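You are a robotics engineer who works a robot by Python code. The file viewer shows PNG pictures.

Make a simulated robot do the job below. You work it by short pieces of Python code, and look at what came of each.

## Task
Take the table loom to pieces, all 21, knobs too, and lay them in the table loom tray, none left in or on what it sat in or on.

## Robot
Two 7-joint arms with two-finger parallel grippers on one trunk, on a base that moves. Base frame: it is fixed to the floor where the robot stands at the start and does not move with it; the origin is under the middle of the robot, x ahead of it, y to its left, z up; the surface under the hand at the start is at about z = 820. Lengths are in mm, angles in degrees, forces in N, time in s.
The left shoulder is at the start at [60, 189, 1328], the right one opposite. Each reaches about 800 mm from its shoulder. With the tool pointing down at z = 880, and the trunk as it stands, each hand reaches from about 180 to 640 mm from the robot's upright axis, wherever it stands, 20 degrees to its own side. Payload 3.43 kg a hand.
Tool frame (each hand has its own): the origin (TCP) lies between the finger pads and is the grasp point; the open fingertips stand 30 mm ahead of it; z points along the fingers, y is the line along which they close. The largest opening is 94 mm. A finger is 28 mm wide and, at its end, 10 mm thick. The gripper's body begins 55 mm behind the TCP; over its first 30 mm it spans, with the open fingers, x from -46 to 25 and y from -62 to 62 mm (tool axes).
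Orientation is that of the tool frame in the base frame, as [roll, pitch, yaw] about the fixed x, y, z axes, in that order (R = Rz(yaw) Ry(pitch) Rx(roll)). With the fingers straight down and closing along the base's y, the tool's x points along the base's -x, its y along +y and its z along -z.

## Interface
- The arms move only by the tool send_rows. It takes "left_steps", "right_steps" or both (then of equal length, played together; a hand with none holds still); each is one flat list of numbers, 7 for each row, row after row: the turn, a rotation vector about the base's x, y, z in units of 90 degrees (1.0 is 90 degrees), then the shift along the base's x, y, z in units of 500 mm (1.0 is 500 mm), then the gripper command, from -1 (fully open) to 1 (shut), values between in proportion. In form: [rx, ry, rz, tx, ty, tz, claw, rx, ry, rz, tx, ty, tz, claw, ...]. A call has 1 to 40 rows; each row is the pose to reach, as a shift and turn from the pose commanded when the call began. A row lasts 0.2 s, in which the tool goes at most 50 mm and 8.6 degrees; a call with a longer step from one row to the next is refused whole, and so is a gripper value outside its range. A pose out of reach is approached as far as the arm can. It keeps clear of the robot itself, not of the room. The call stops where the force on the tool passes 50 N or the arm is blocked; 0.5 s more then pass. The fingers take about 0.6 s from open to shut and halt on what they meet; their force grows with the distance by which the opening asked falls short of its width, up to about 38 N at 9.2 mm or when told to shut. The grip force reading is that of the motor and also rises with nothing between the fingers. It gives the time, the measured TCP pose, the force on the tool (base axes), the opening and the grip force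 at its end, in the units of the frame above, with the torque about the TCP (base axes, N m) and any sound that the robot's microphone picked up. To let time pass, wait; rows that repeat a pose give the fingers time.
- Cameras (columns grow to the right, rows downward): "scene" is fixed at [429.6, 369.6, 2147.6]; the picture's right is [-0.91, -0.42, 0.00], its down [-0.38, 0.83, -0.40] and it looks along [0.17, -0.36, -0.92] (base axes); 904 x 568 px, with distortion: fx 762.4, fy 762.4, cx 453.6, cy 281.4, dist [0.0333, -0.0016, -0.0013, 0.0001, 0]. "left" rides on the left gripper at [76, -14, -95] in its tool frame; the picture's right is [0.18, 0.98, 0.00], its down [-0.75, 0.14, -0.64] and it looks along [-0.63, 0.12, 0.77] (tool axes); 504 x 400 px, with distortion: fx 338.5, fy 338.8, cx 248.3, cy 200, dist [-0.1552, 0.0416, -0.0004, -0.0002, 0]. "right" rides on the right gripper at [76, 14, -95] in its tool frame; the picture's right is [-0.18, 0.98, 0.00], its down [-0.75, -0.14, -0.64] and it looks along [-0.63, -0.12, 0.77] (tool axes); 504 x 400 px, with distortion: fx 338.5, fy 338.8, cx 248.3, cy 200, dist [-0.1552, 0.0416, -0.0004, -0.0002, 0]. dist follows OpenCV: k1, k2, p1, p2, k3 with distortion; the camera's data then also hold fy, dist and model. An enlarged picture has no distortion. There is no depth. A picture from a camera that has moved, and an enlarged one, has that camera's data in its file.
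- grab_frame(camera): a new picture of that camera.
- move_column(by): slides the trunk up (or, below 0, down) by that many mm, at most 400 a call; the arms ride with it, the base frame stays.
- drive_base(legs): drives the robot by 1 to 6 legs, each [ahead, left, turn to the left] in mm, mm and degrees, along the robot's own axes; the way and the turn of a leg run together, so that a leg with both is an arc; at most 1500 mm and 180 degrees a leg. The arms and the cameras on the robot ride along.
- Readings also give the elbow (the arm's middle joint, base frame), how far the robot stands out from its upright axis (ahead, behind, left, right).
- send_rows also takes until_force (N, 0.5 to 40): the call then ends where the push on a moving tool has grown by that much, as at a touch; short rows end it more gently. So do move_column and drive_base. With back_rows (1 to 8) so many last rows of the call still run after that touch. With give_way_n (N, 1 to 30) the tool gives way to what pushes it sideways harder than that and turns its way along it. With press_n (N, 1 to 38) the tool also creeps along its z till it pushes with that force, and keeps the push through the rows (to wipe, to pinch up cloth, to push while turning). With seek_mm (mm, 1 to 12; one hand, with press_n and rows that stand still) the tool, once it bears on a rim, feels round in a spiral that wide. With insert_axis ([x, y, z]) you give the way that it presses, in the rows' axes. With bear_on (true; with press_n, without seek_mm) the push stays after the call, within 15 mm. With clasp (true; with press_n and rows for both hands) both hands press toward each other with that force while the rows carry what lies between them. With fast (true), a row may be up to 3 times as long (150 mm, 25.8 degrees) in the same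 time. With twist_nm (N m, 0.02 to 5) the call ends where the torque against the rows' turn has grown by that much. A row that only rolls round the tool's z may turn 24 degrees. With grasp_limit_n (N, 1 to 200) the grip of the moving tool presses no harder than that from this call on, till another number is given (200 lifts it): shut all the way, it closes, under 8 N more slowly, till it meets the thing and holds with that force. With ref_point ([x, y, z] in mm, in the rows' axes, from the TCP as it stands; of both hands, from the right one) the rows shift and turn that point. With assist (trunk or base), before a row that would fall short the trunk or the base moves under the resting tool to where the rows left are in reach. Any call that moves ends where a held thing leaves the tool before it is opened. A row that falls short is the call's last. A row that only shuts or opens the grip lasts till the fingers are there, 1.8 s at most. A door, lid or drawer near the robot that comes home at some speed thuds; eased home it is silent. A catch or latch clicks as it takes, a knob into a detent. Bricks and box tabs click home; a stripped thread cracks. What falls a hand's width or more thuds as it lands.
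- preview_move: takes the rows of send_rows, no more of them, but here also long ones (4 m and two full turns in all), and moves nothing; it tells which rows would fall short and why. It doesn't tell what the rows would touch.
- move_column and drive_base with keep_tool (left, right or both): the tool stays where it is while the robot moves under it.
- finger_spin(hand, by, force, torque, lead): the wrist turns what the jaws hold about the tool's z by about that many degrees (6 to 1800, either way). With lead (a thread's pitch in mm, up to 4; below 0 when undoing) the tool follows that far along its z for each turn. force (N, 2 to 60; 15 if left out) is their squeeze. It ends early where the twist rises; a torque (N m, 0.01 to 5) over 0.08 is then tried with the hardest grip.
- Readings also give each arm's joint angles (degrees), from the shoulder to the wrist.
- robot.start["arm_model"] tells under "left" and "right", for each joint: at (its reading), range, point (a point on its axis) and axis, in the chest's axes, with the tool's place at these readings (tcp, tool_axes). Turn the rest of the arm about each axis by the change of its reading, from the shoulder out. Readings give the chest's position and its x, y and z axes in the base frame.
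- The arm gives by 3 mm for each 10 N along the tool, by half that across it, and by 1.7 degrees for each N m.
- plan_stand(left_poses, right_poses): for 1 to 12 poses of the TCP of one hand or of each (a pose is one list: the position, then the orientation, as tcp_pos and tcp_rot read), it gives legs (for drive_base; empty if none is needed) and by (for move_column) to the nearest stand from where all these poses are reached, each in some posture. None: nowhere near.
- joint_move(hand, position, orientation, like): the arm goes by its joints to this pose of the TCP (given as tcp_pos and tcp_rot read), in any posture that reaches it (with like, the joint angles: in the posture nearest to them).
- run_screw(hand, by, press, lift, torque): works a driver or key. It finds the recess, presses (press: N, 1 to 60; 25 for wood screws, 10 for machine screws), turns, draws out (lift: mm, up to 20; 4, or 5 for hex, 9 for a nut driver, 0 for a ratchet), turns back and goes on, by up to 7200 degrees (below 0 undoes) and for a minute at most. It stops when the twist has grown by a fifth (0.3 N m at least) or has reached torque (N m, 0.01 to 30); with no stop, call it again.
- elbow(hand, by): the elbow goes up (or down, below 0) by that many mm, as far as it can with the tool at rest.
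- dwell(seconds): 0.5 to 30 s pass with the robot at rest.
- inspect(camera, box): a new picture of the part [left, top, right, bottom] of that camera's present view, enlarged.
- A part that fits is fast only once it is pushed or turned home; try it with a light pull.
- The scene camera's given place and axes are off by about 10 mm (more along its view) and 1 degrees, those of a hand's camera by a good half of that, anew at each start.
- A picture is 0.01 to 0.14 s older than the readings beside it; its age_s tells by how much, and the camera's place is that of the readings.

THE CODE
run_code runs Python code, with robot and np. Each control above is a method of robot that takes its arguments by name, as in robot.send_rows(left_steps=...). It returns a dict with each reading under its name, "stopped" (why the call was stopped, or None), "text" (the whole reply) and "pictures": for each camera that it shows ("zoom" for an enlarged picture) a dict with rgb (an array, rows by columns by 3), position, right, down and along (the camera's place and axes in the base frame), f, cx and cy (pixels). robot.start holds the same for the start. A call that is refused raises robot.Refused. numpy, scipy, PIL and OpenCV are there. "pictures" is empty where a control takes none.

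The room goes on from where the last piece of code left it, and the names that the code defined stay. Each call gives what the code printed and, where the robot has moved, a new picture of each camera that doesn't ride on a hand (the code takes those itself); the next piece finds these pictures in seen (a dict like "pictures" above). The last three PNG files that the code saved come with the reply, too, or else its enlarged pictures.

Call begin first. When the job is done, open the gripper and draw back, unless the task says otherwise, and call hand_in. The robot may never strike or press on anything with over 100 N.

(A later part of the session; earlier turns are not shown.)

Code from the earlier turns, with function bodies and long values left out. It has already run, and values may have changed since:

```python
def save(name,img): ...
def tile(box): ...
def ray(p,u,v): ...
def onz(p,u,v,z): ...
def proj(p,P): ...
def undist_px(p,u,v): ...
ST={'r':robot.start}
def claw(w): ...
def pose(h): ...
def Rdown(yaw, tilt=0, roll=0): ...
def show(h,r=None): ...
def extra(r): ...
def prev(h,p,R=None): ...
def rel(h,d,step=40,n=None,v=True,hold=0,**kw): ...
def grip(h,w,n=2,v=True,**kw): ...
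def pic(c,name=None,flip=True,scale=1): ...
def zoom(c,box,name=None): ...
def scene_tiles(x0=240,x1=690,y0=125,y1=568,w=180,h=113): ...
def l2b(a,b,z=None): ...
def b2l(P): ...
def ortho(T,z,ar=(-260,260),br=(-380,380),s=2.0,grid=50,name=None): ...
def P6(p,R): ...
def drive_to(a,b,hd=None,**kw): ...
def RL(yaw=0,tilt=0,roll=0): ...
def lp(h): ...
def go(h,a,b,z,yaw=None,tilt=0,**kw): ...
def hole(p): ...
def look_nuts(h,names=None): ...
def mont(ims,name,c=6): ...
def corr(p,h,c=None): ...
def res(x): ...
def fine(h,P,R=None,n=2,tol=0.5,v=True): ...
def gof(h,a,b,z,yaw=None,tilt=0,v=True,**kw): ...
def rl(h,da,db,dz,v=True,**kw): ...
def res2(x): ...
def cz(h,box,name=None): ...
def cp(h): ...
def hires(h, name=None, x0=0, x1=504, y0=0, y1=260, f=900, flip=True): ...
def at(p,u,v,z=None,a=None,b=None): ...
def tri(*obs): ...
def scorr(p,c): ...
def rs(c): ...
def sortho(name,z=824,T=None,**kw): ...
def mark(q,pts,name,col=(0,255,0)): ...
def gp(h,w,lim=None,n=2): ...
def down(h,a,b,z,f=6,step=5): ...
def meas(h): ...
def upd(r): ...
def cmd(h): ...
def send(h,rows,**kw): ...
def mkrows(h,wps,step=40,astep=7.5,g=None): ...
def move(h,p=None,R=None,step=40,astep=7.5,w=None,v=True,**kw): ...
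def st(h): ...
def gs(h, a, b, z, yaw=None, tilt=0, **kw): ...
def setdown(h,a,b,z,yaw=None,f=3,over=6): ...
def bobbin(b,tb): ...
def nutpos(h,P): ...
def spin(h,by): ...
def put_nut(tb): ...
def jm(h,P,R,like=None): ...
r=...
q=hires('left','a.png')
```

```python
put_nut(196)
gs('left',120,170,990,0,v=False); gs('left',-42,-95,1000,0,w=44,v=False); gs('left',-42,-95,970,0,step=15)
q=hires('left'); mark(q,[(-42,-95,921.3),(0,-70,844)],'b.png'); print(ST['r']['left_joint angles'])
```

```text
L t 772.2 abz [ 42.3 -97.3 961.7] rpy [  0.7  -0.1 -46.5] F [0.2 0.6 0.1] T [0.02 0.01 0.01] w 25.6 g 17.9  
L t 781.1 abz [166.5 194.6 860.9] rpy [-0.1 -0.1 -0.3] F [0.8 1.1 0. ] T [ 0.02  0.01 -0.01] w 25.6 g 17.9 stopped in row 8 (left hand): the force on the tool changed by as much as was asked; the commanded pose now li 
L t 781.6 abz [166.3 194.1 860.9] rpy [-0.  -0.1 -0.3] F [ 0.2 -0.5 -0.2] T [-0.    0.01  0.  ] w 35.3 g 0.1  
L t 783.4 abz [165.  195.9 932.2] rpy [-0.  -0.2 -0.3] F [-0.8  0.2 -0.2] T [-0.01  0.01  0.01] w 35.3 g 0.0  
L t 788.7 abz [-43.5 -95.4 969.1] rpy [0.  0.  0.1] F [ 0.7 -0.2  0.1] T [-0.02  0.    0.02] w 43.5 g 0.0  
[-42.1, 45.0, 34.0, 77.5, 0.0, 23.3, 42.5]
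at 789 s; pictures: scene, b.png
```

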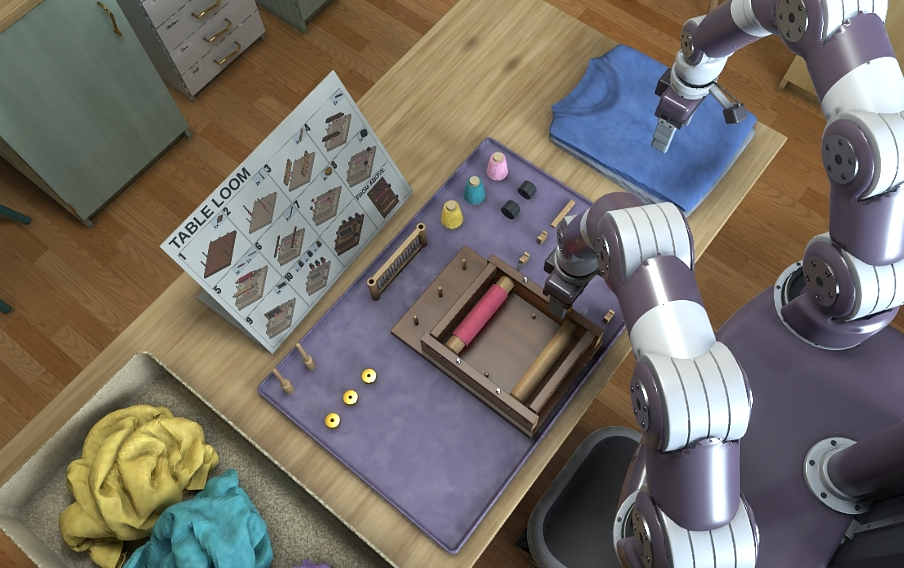

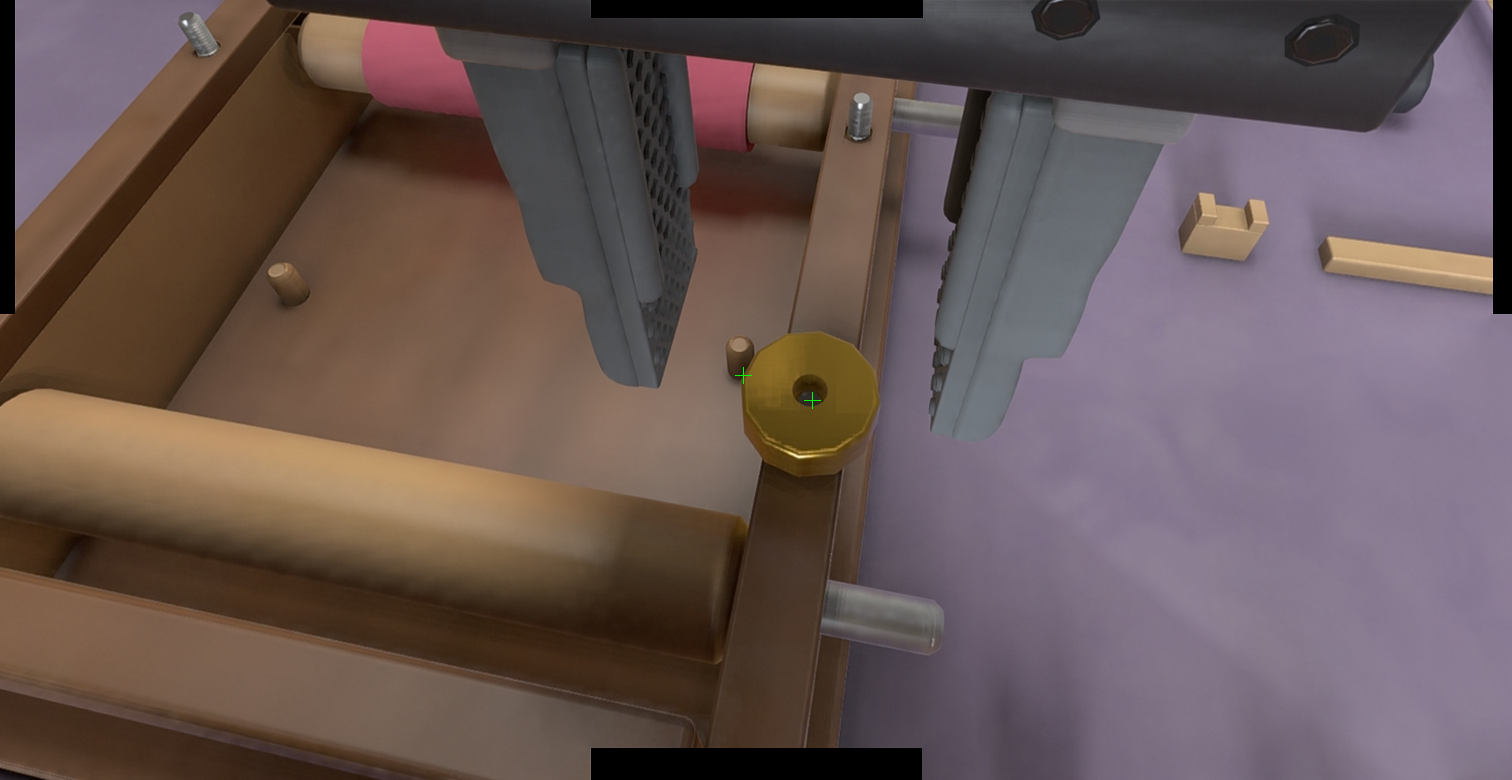

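```python
print(at(q,810,390,z=921.3))
r=move('left',l2b(-41.2,-94.8,939),RL(0),step=3,until_force=5); assert not r['stopped']
gp('left',0,15)
r=spin('left',-1080); print(r['left_joint angles'])
```

```text
[-40.  -94.3 921.3]
L t 791.2 abz [-41.1 -93.9 939.5] rpy [0.  0.  0.1] F [0.2 0.5 0.1] T [ 0.02 -0.01 -0.01] w 43.5 g 0.0  
L t 792.8 abz [-41.6 -95.2 939.1] rpy [-0.1  0.   0.1] F [-0. -1. -0.] T [-0.03 -0.01  0.02] w 26.2 g 14.0  
L t 857.6 abz [-42.2 -95.7 942.1] rpy [  0.4   0.7 110.7] F [-0.6  0.  -0.1] T [0.02 0.   0.03] w 40.5 g 0.0  {'fingers rolled': -890.0, 'strokes': 7}
[-41.9, 50.0, 33.2, 75.6, 1.5, 20.4, 151.5]
at 858 s; pictures: scene
```

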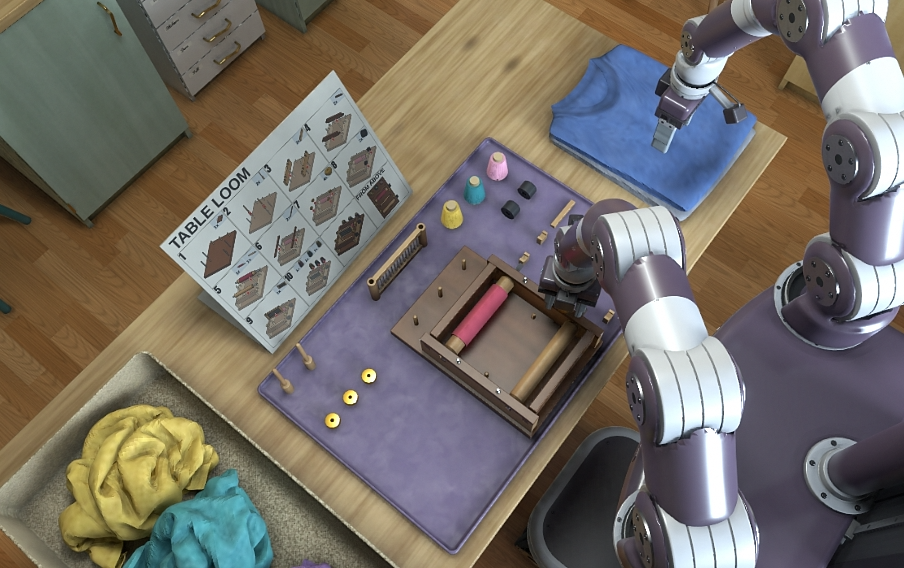

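```python
if not r['stopped']: r=spin('left',-1080)
print(r['left_joint angles']); q=hires('left','a.png')
```

```text
L t 911.7 abz [-42.2 -96.3 950. ] rpy [ -0.5   1.3 110.7] F [-0.1 -0.1  0. ] T [ 0.    0.03 -0.01] w 24.4 g 17.5 it has come off its thread and is still held {'fingers rolled': -720.0, 'strokes': 5}
[-42.2, 48.3, 33.2, 77.6, -0.4, 19.4, 153.6]
at 912 s; pictures: scene, a.png
```

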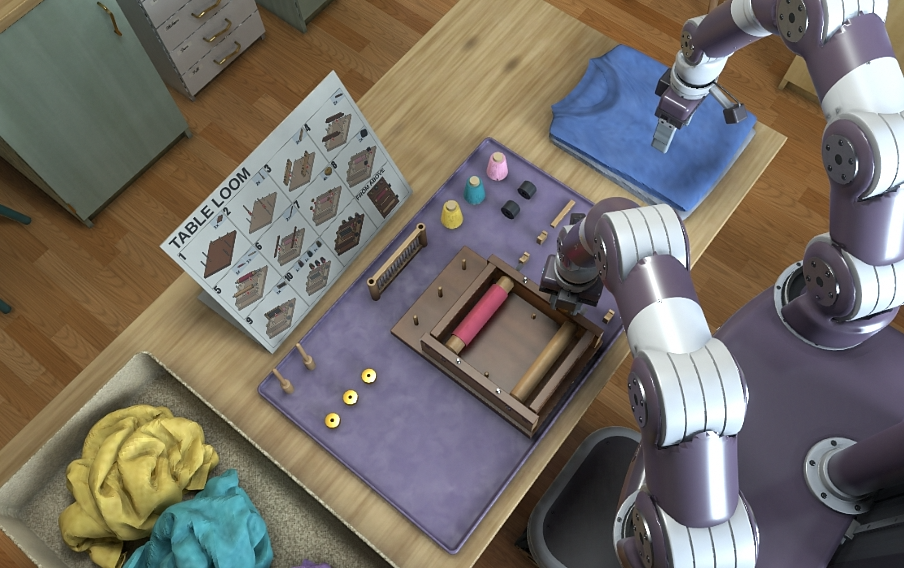

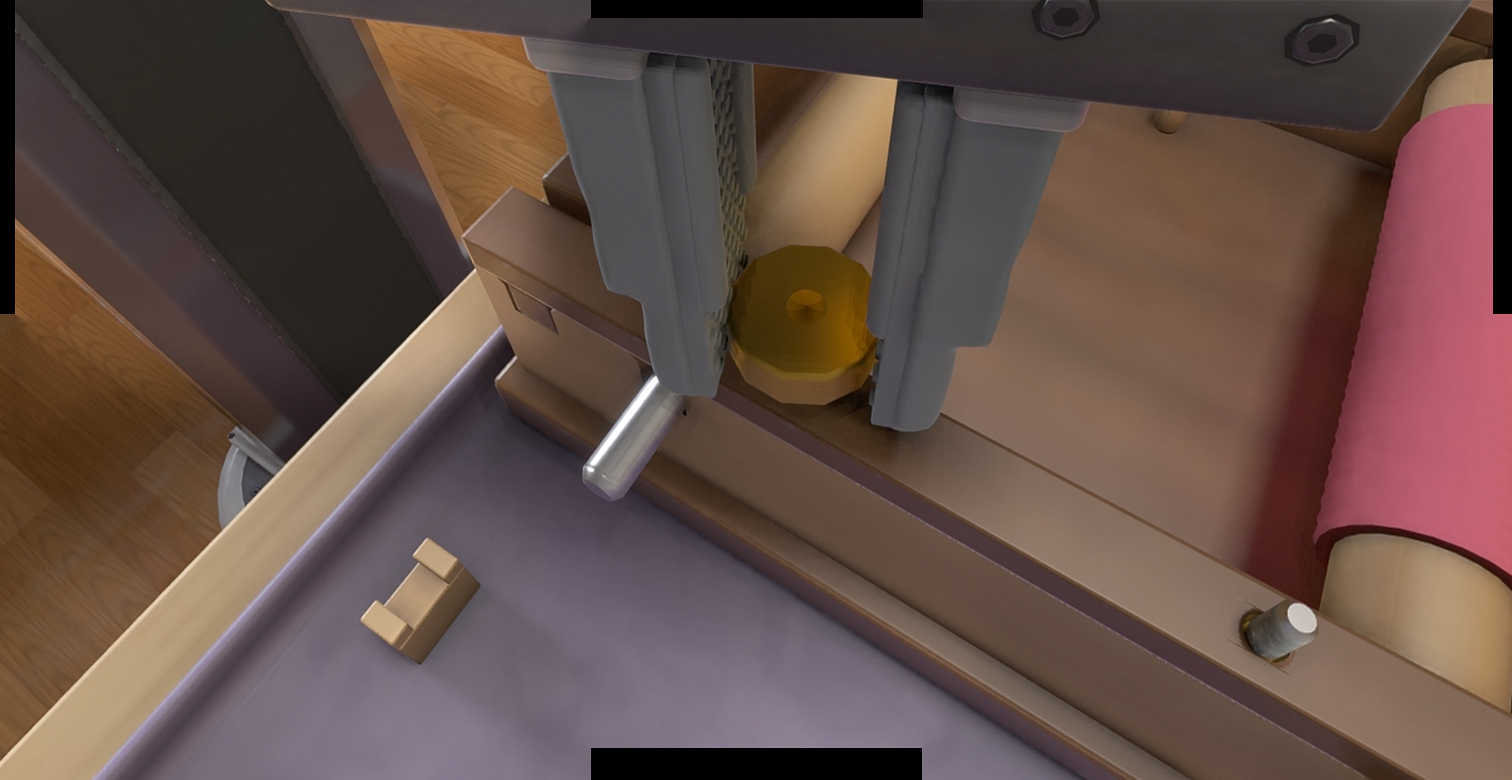

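```python
h='left'
r=rl(h,0,0,12,step=1.5,until_force=5); assert not r['stopped']
rl(h,0,0,25,step=12,v=False)
gs(h,20,-40,990,90,v=False); gs(h,150,150,985,90,step=35,v=False)
r=setdown(h,166,150,859,90,over=5); assert r['stopped']
gp(h,36); rl(h,0,0,110,step=12)
gs('left',60,300,1060,20,v=False); gs('left',-20,340,1060,0,v=False)
gs('right',0,-95,1010,0,w=36,v=False); gs('right',0,-95,965,0,step=15)
q=hires('right'); mark(q,[(42,-95,915),(0,-87,905),(0,-103,905),(0,-95,905)],'b.png'); print(ST['r']['right_joint angles'])
```

```text
L t 913.8 abz [-43.4 -95.3 962.3] rpy [ -0.5   1.3 110.7] F [ 0.1  0.3 -0.5] T [-0.05 -0.06 -0.03] w 24.4 g 17.7  
L t 921.4 abz [165.7 150.2 861.4] rpy [-0.1  0.  90.3] F [-0.1  0.7  1. ] T [0. 0. 0.] w 24.4 g 17.4 stopped in row 9 (left hand): the force on the tool changed by as much as was asked; the commanded pose now li 
L t 922.1 abz [165.3 149.9 861.3] rpy [-0.1 -0.1 90.3] F [0.  0.2 0. ] T [-0.01  0.01  0.  ] w 36.4 g 0.0  
L t 924.5 abz [166.9 150.1 973.3] rpy [-0.1 -0.1 90.3] F [-0.4  0.9 -0.1] T [-0.01  0.01  0.03] w 36.4 g 0.1  
R t 931.6 abz [  1.6 -92.8 964.3] rpy [0.  0.1 0.1] F [ 0.5 -0.7 -0.5] T [ 0.02 -0.    0.01] w 35.5 g 0.1  
[-15.8, 40.6, 36.4, 89.1, 0.1, 13.9, 15.4]
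at 932 s; pictures: scene, b.png
```

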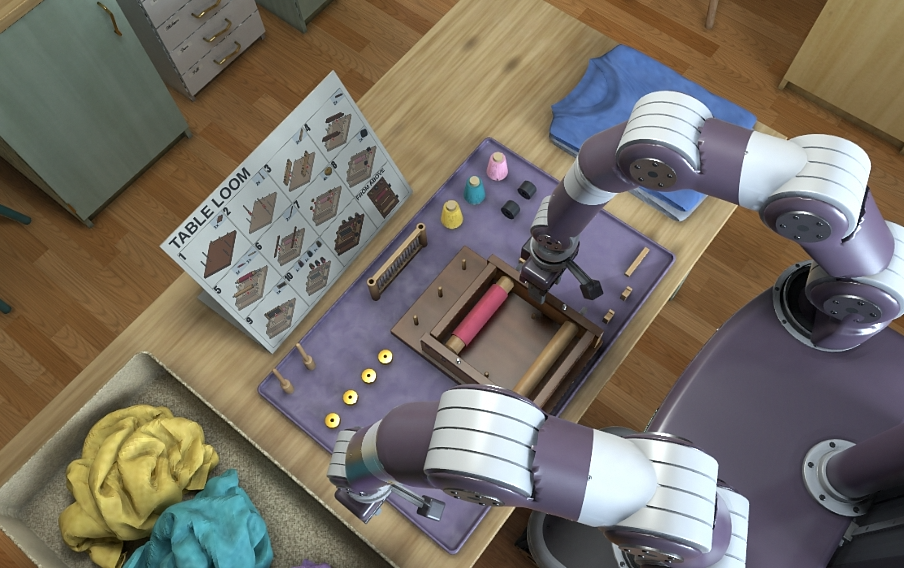

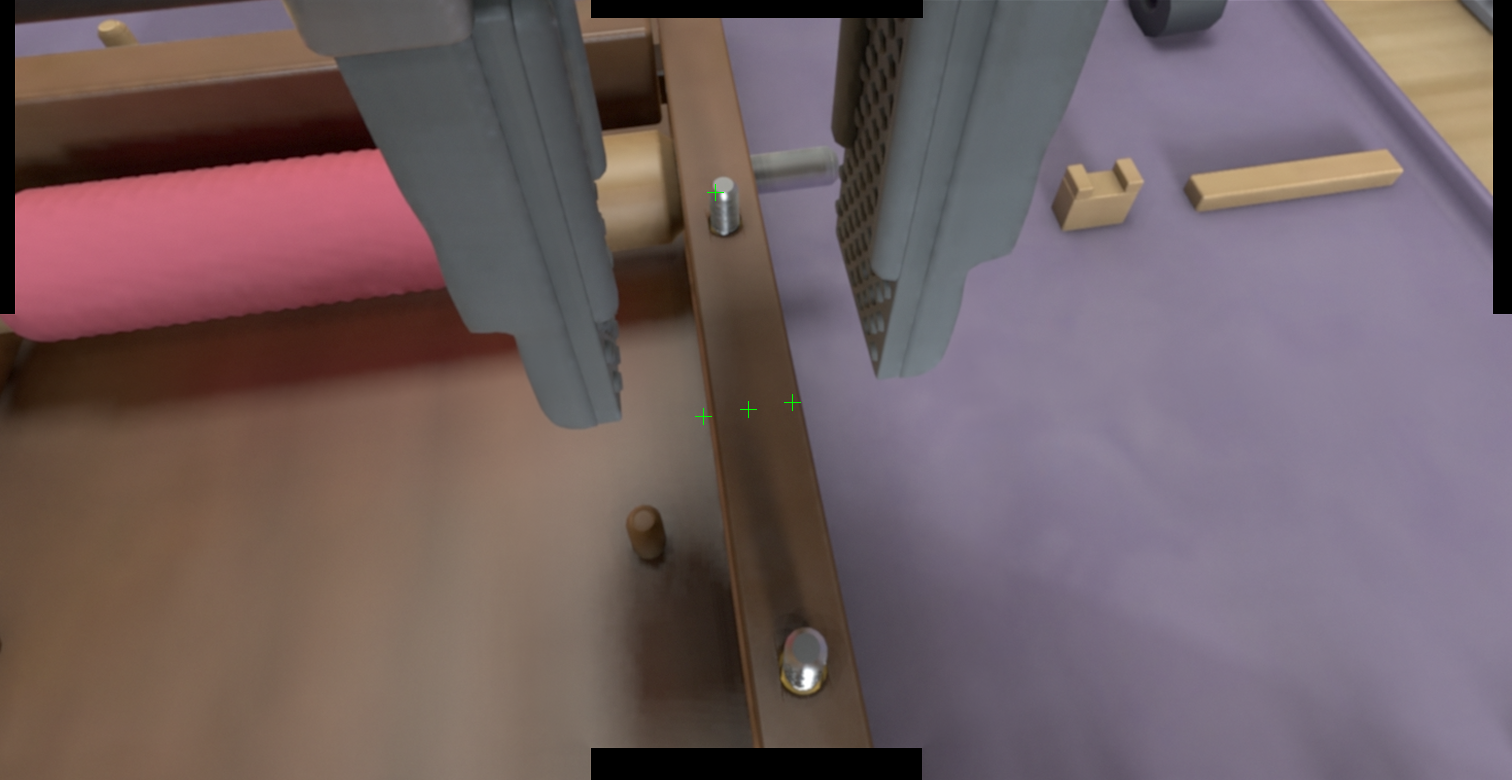

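```python
print(at(q,714,415,z=905),at(q,803,402,z=905))
gs('right',0,-95.8,940,0,step=8)
r=move('right',l2b(0,-95.8,928),RL(0),step=2,until_force=5); assert not r['stopped']
fine('right',l2b(0,-95.8,928),RL(0),n=1,tol=1.0)
gp('right',0,25)
r=rl('right',0,0,6,step=1,until_force=5)
q=hires('right','a.png'); z=zoom('scene',[470,230,630,360],'b.png')
```

```text
[ -0.1 -89.  905. ] [  -0.3 -105.   905. ]
R t 932.8 abz [ -1.5 -95.3 937.8] rpy [0.  0.1 0.1] F [0.  0.6 0. ] T [ 0.03 -0.    0.01] w 35.5 g 0.0  
R t 934.4 abz [ -0.6 -94.7 927.9] rpy [0.  0.1 0.1] F [ 0.4 -0.6  0.2] T [ 0.01 -0.04  0.02] w 35.5 g 0.1  
R t 934.9 abz [ -0.3 -95.3 927. ] rpy [0.  0.1 0.1] F [ 0.1 -0.2  1.2] T [ 0.01 -0.01  0.02] w 35.5 g 0.1  
R t 936.3 abz [ -0.5 -95.4 926.5] rpy [0.  0.  0.1] F [-0.3 -0.   0.7] T [-0.01  0.03 -0.02] w 15.1 g 23.7  
R t 937.8 abz [  0.  -95.6 933.2] rpy [0.  0.1 0.1] F [ 0.5  0.  -0.3] T [ 0.01  0.02 -0.01] w 15.1 g 23.5
at 938 s; pictures: scene, a.png, b.png
```

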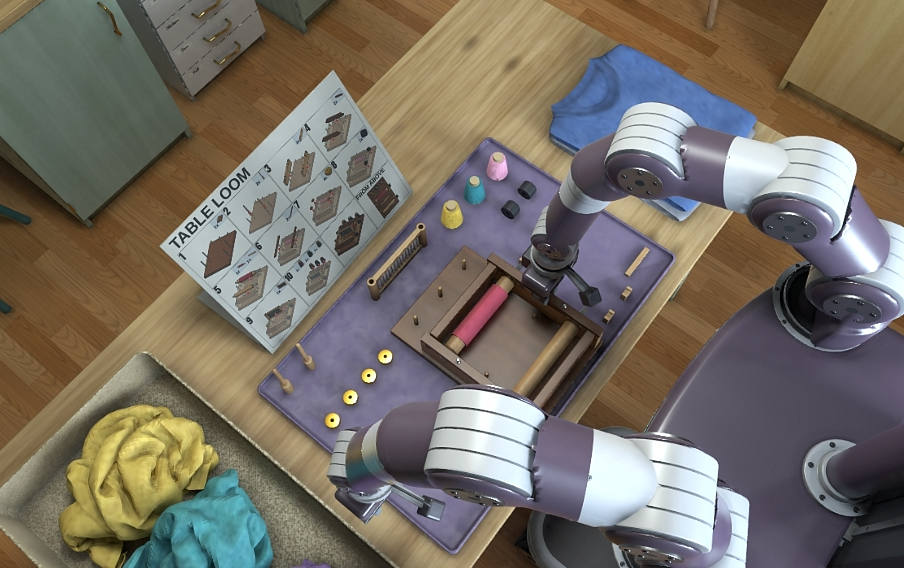

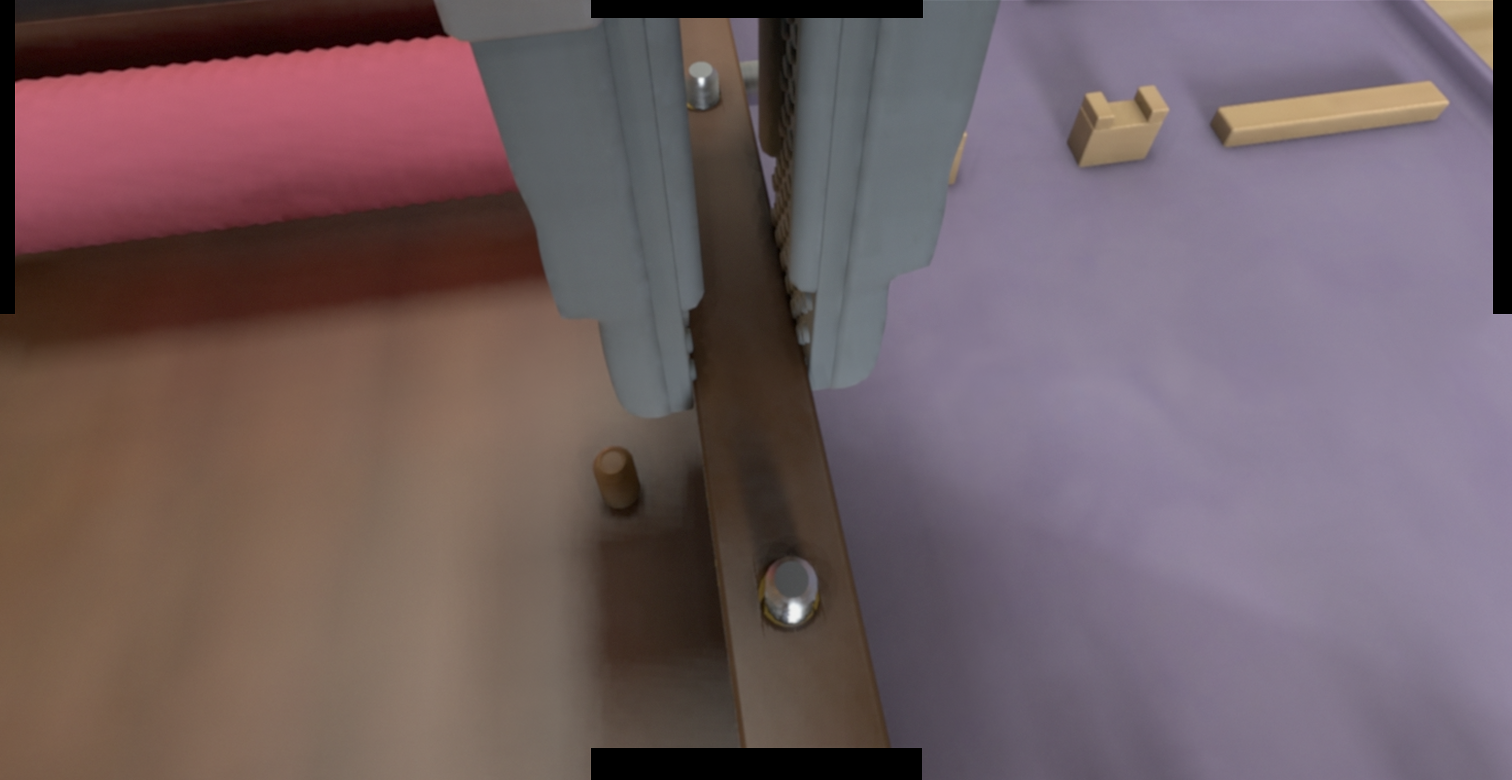

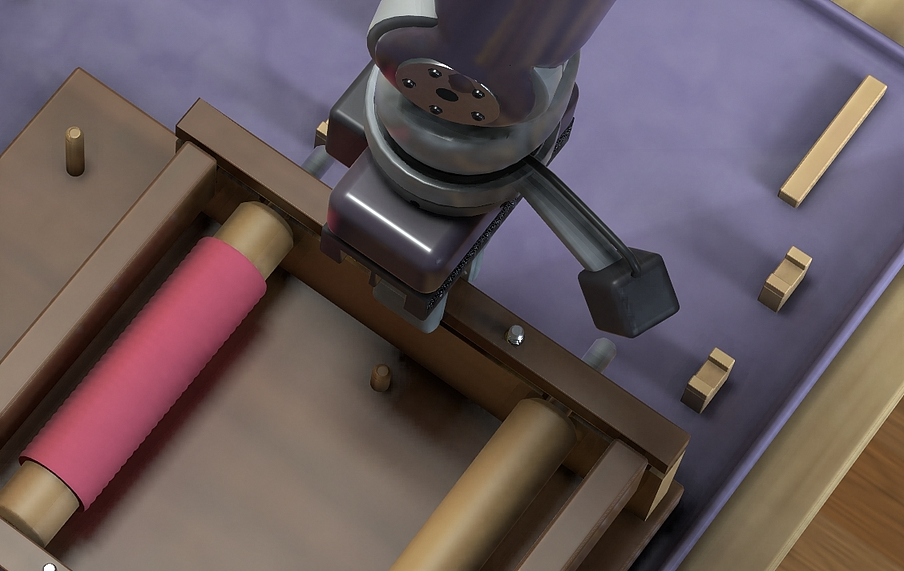

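```python
r=rl('right',0,0,20,step=1.5,until_force=5); assert not r['stopped']
rl('right',0,0,20,step=10,v=False)
gs('right',0,-304,960,0,step=25)
r=setdown('right',0,-304,863,0,over=7)
q=hires('right','a.png')
```

```text
R t 940.9 abz [  0.2 -95.  953.5] rpy [0.  0.  0.1] F [-0.7  0.1  0.1] T [-0.01 -0.    0.01] w 15.1 g 23.6  
R t 944.1 abz [   0.4 -304.5  959.4] rpy [0.  0.1 0.1] F [-0.3  0.5 -0.3] T [0. 0. 0.] w 15.1 g 24.4  
R t 947.6 abz [  -1.2 -304.2  864.6] rpy [ 0.1 -0.  -0. ] F [ 0.2  0.4 -0.7] T [ 0.02 -0.03  0.04] w 15.1 g 23.8 stopped in row 9 (right hand): the force on the tool changed by as much as was asked; the commanded pose now l
at 948 s; pictures: scene, a.png
```

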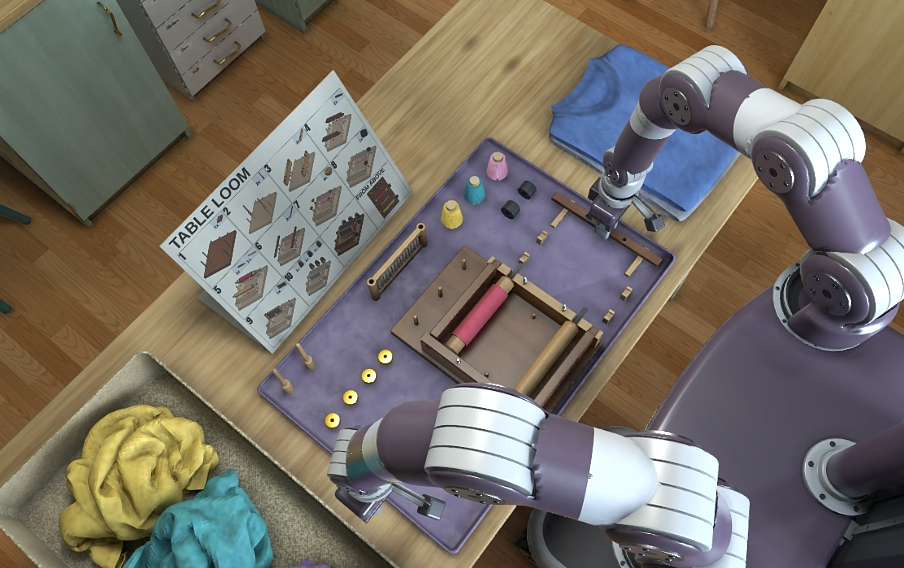

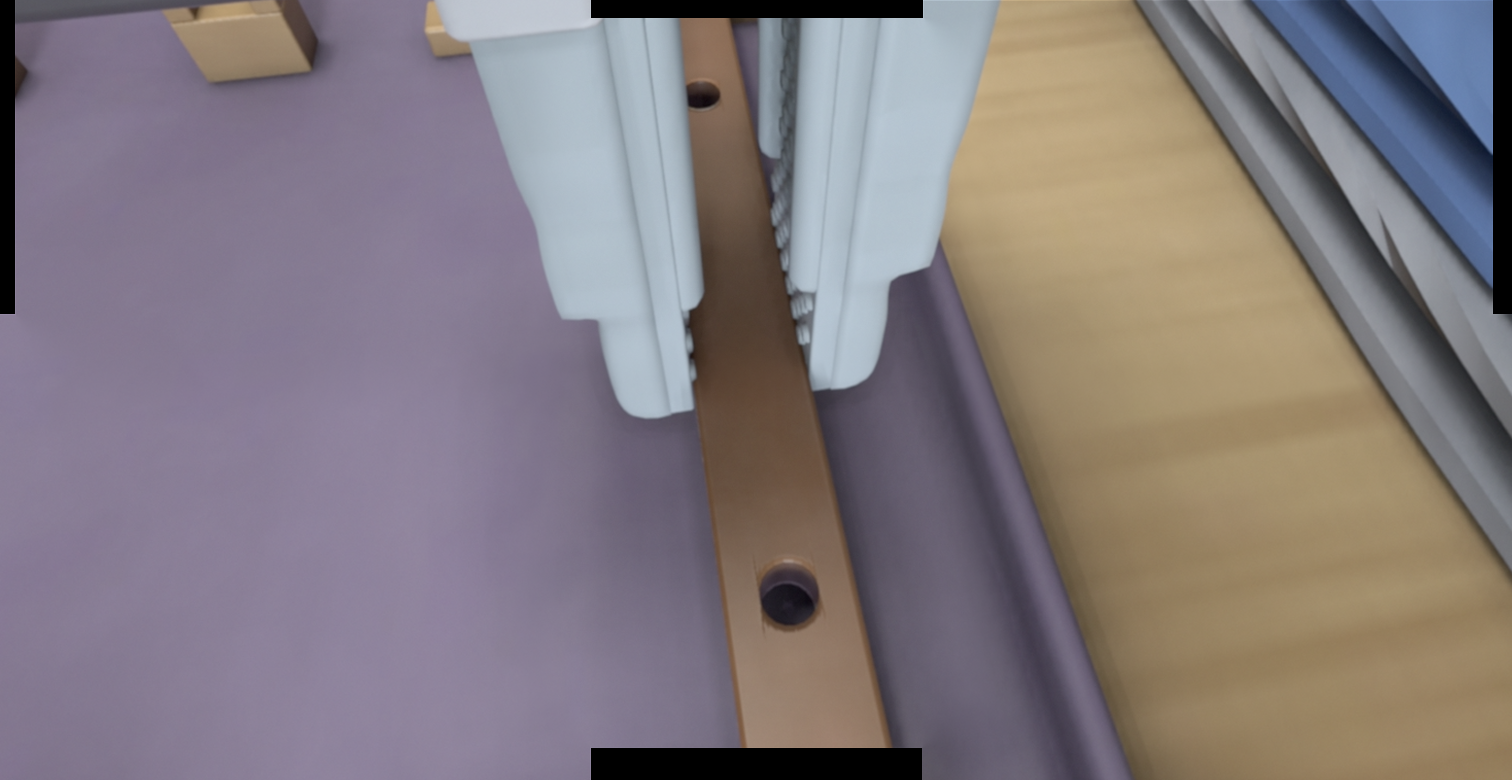

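```python
gp('right',26); rl('right',0,0,40,step=8,v=False); rl('right',0,0,80,step=25,v=False)
gs('left',-20,400,1060,0,v=False)
gs('right',0,95,1000,0,w=36,v=False); gs('right',0,95,960,0,step=15)
q=hires('right'); mark(q,[(42,95,916),(0,87,905),(0,103,905),(0,95,905)],'b.png'); print(ST['r']['right_joint angles'])
```

```text
R t 948.4 abz [  -1.1 -303.9  866.2] rpy [ 0.1  0.1 -0. ] F [-0.1 -0.  -0.2] T [ 0.02  0.   -0.03] w 25.9 g 0.0  
R t 956.3 abz [  0.7  96.2 959. ] rpy [-0.1  0.1 -0. ] F [-0.2 -0.   0.7] T [-0.02  0.   -0.04] w 36.1 g 0.0  
[-39.4, 54.1, 27.0, 69.7, -0.1, 29.2, 39.3]
at 956 s; pictures: scene, b.png
```

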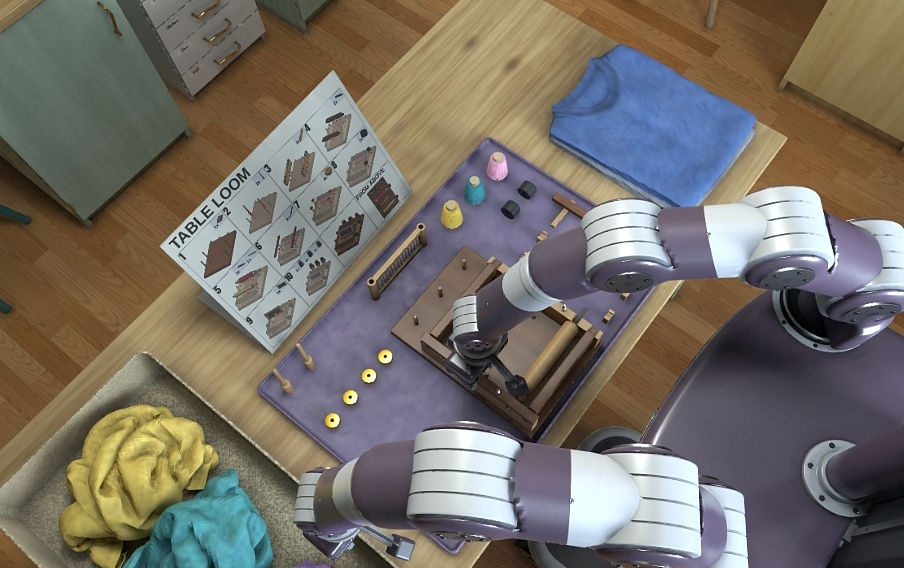

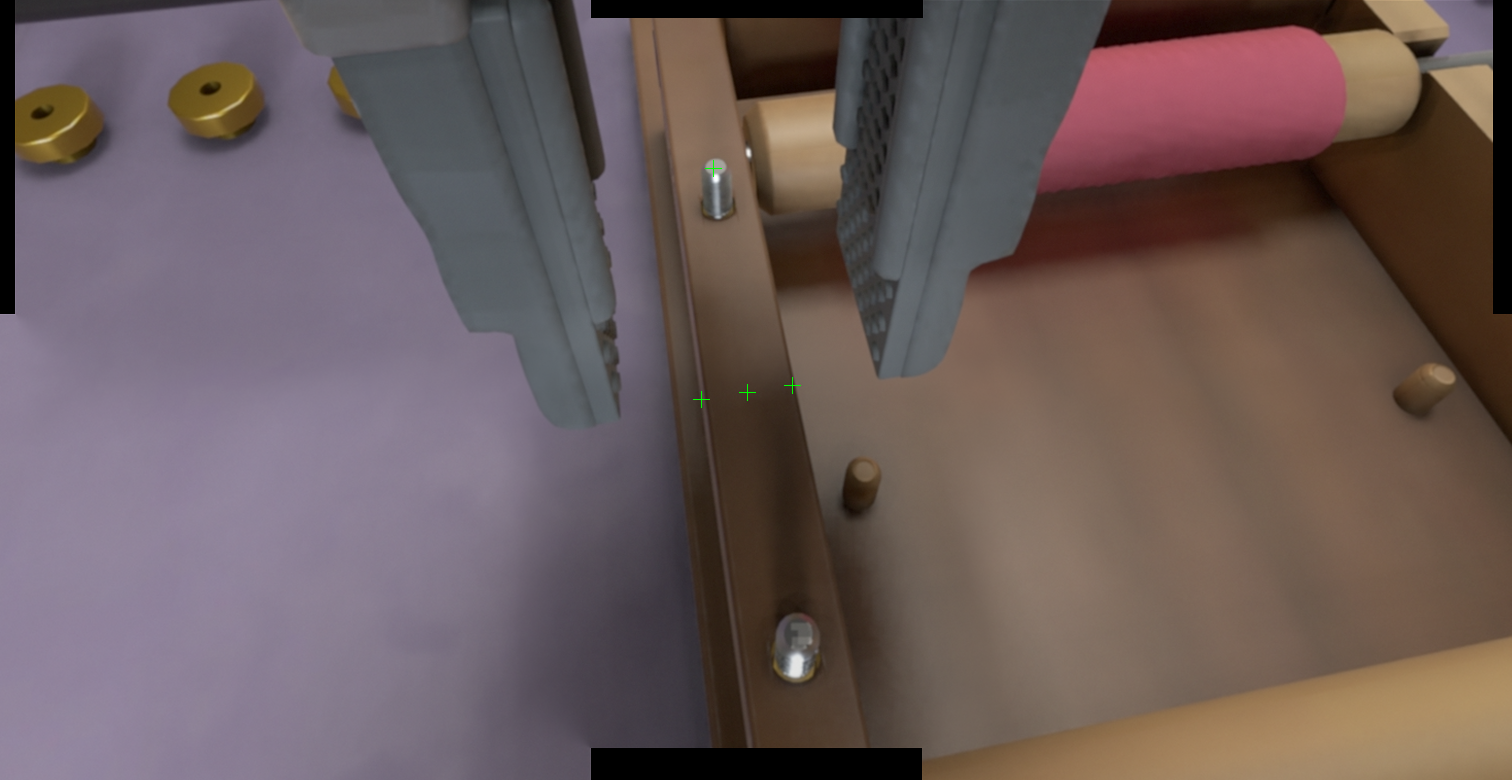

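```python
gs('right',0,95,940,0,step=8)
r=move('right',l2b(0,95,927.5),RL(0),step=2,until_force=5); assert not r['stopped']
fine('right',l2b(0,95,927.5),RL(0),n=1,tol=1.5)
gp('right',0,25)
r=rl('right',0,0,26,step=1.2,until_force=4)
z=zoom('scene',[400,300,560,450],'b.png')
```

```text
R t 957.3 abz [ -0.8  94.2 940.3] rpy [-0.1 -0.3 -0.1] F [ 0.2 -0.1 -0.1] T [-0.01  0.03 -0.01] w 36.1 g 0.1  
R t 959.1 abz [ -0.5  95.6 928.7] rpy [-0.1 -0.3 -0.1] F [-0.4  0.9  0.6] T [-0.    0.01  0.01] w 36.1 g 0.0  
R t 959.5 abz [  1.6  94.6 927.5] rpy [-0.1 -0.3 -0.1] F [-1.  0.  0.] T [0.01 0.01 0.03] w 36.1 g 0.1  
R t 960.9 abz [  1.6  94.6 927.5] rpy [-0.2  0.  -0. ] F [-0.2 -0.1 -0.2] T [-0.05 -0.01 -0.01] w 15.2 g 23.4  
R t 965.7 abz [  0.8  95.  953.9] rpy [-0.1  0.  -0. ] F [-0.5  0.2 -0.4] T [-0.01  0.01 -0.01] w 15.2 g 23.8
at 966 s; pictures: scene, b.png
```

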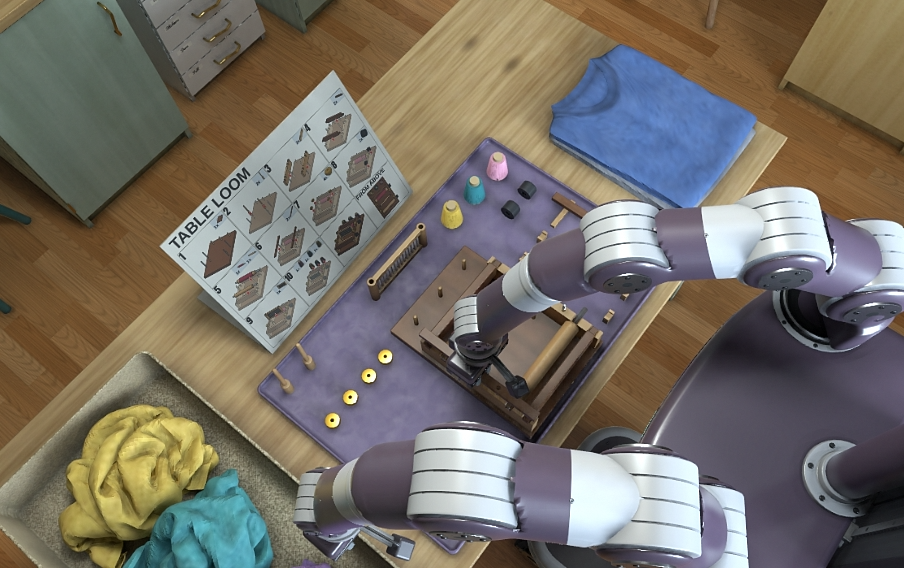

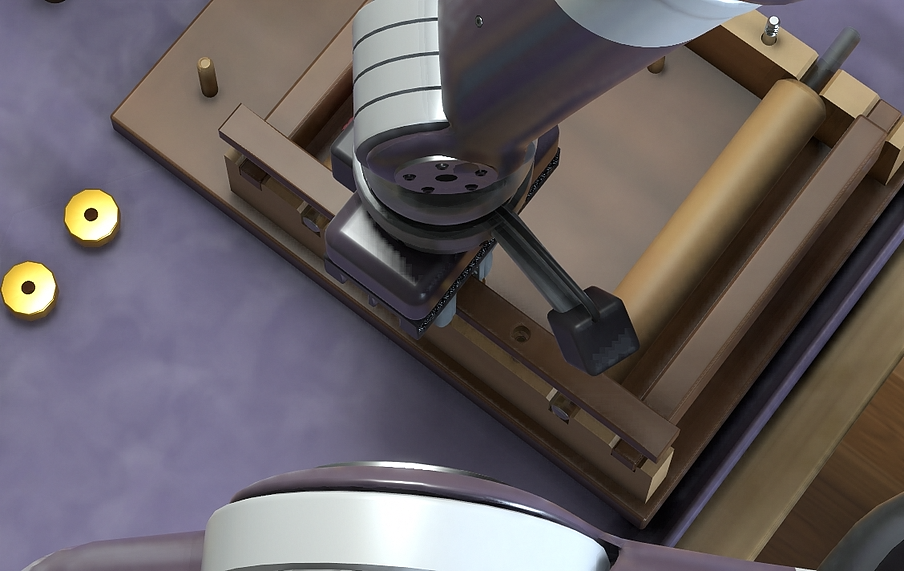

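```python
rl('right',0,0,30,step=10,v=False)
gs('right',0,-266,980,0,step=30)
r=setdown('right',0,-266,864,0,over=7); assert r['stopped']
gp('right',24); rl('right',0,0,40,step=8,v=False); rl('right',0,0,80,step=25,v=False)
q=hires('right','a.png')
gs('right',-20,-380,1060,0,v=False)
gs('left',60,200,1040,-50,w=28,v=False); gs('left',104,0,1000,-90,v=False); gs('left',104,0,965,-90,step=15)
q=hires('left'); mark(q,[(96,0,911),(112,0,911),(96,-85,911),(112,-85,911),(96,40,911),(112,40,911)],'b.png'); print(ST['r']['left_joint angles'])
```

```text
R t 969.9 abz [  -2.5 -267.2  981.3] rpy [ 0.2  0.  -0. ] F [ 0.4  1.4 -0.3] T [-0.02 -0.    0.  ] w 15.2 g 24.0  
R t 973.6 abz [   1.2 -266.7  866.8] rpy [ 0.2 -0.  -0. ] F [ 0.  -0.5 -0.2] T [-0.01 -0.    0.  ] w 15.2 g 23.5 stopped in row 9 (right hand): the force on the tool changed by as much as was asked; the commanded pose now l 
R t 974.3 abz [  -0.4 -265.6  866.3] rpy [ 0.2  0.  -0. ] F [-0.2  0.3  0.2] T [-0.01  0.02 -0.06] w 24.0 g 0.1  
L t 983.9 abz [104.7  -1.6 964.7] rpy [  0.1   0.1 -89.9] F [-0.3 -0.1  0.3] T [-0.03 -0.02  0.03] w 28.3 g 0.1  
[-22.1, 59.8, 22.9, 60.5, -0.2, 36.6, -67.4]
at 984 s; pictures: scene, a.png, b.png
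```

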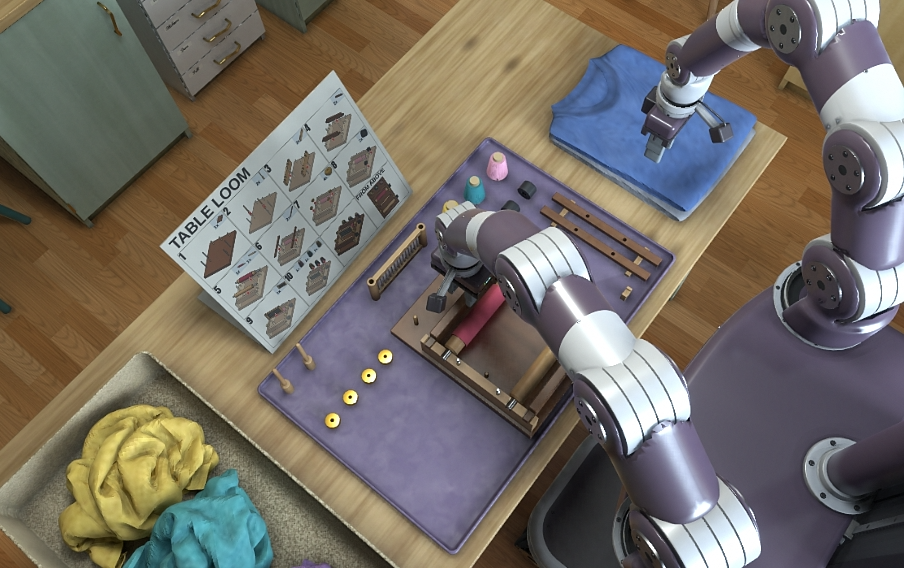

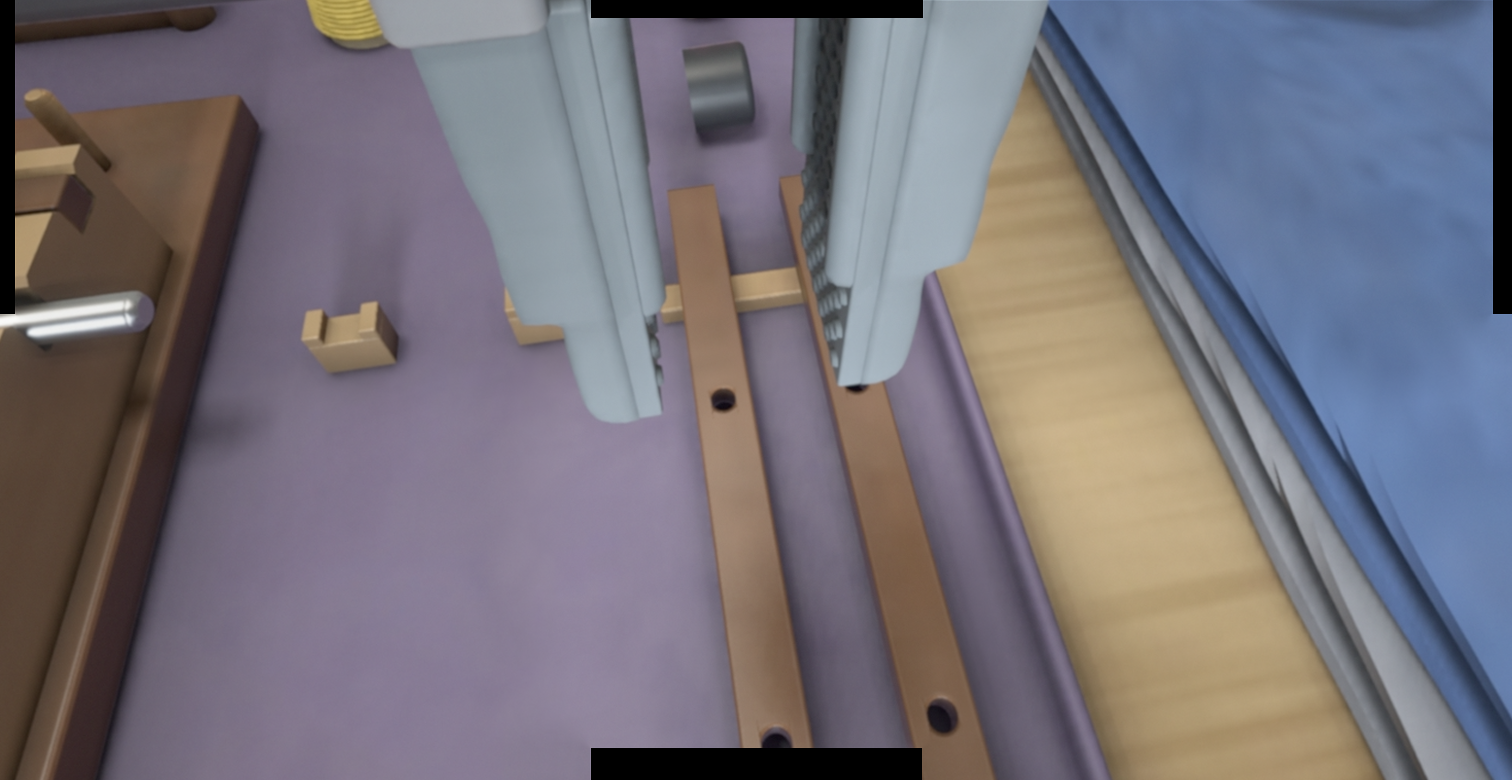

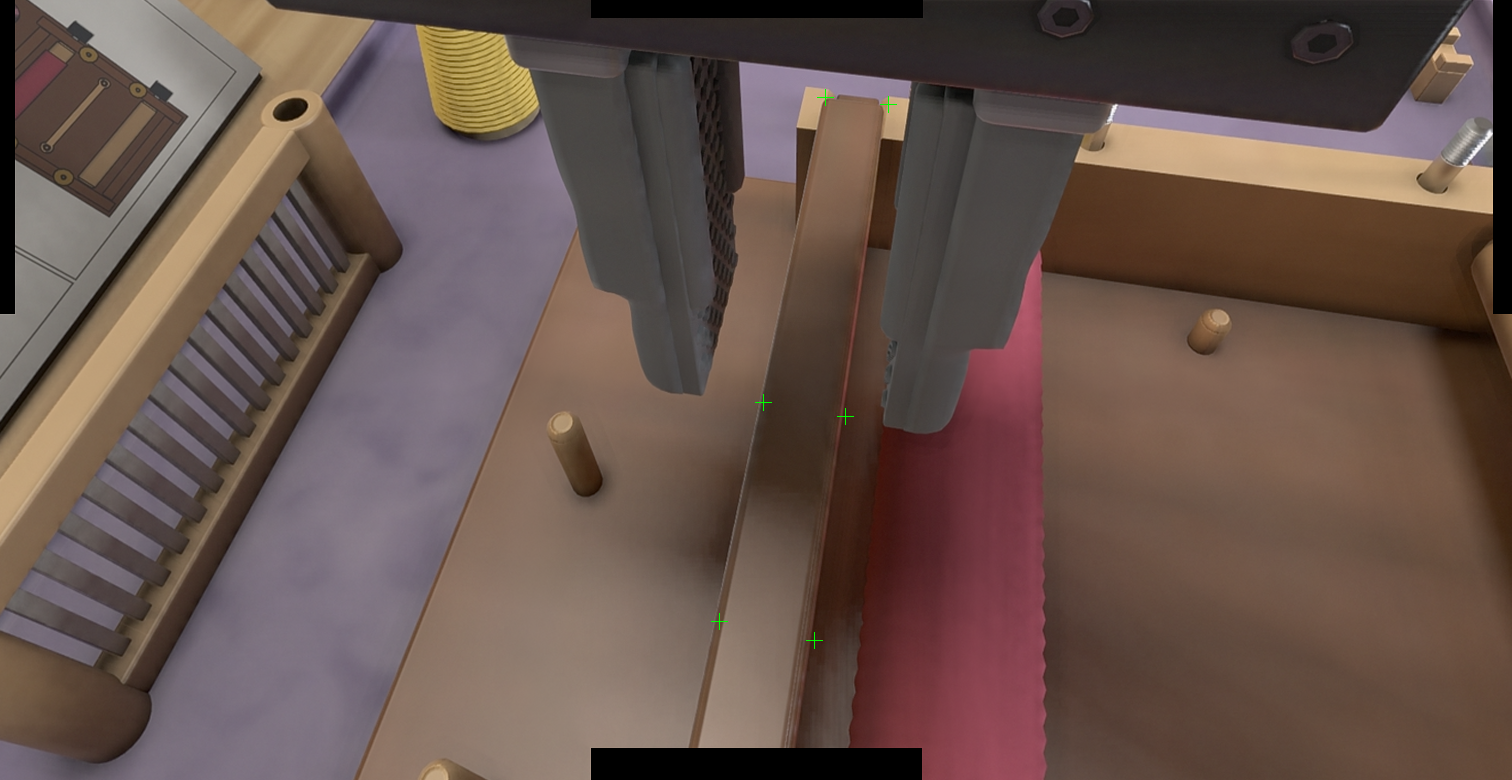

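```python
gs('left',104.7,0,945,-90,w=25,step=8)
r=move('left',l2b(104.7,0,929),RL(-90),step=2,until_force=4)
gp('left',0,30)
r=rl('left',0,0,20,step=1.2,until_force=6)
q=hires('left','a.png'); z=zoom('scene',[400,230,580,380],'b.png')
```

```text
L t 985.6 abz [105.1  -0.7 945.4] rpy [  0.1   0.2 -89.9] F [-0.3 -0.6  1. ] T [-0.   -0.03  0.01] w 25.3 g 0.0  
L t 987.7 abz [103.4   1.8 929.3] rpy [  0.1   0.2 -89.9] F [ 0.2  0.7 -0.8] T [0.01 0.   0.03] w 25.3 g 0.0  
L t 988.9 abz [103.5   2.2 929.5] rpy [ -0.1  -0.2 -89.9] F [-0.1 -0.   0.2] T [0.01 0.   0.03] w 15.1 g 25.3  
L t 992.6 abz [104.2   1.  949.2] rpy [ -0.1  -0.1 -89.9] F [ 0.1 -0.5 -0.3] T [ 0.   -0.05  0.  ] w 15.1 g 25.4
at 993 s; pictures: scene, a.png, b.png
```

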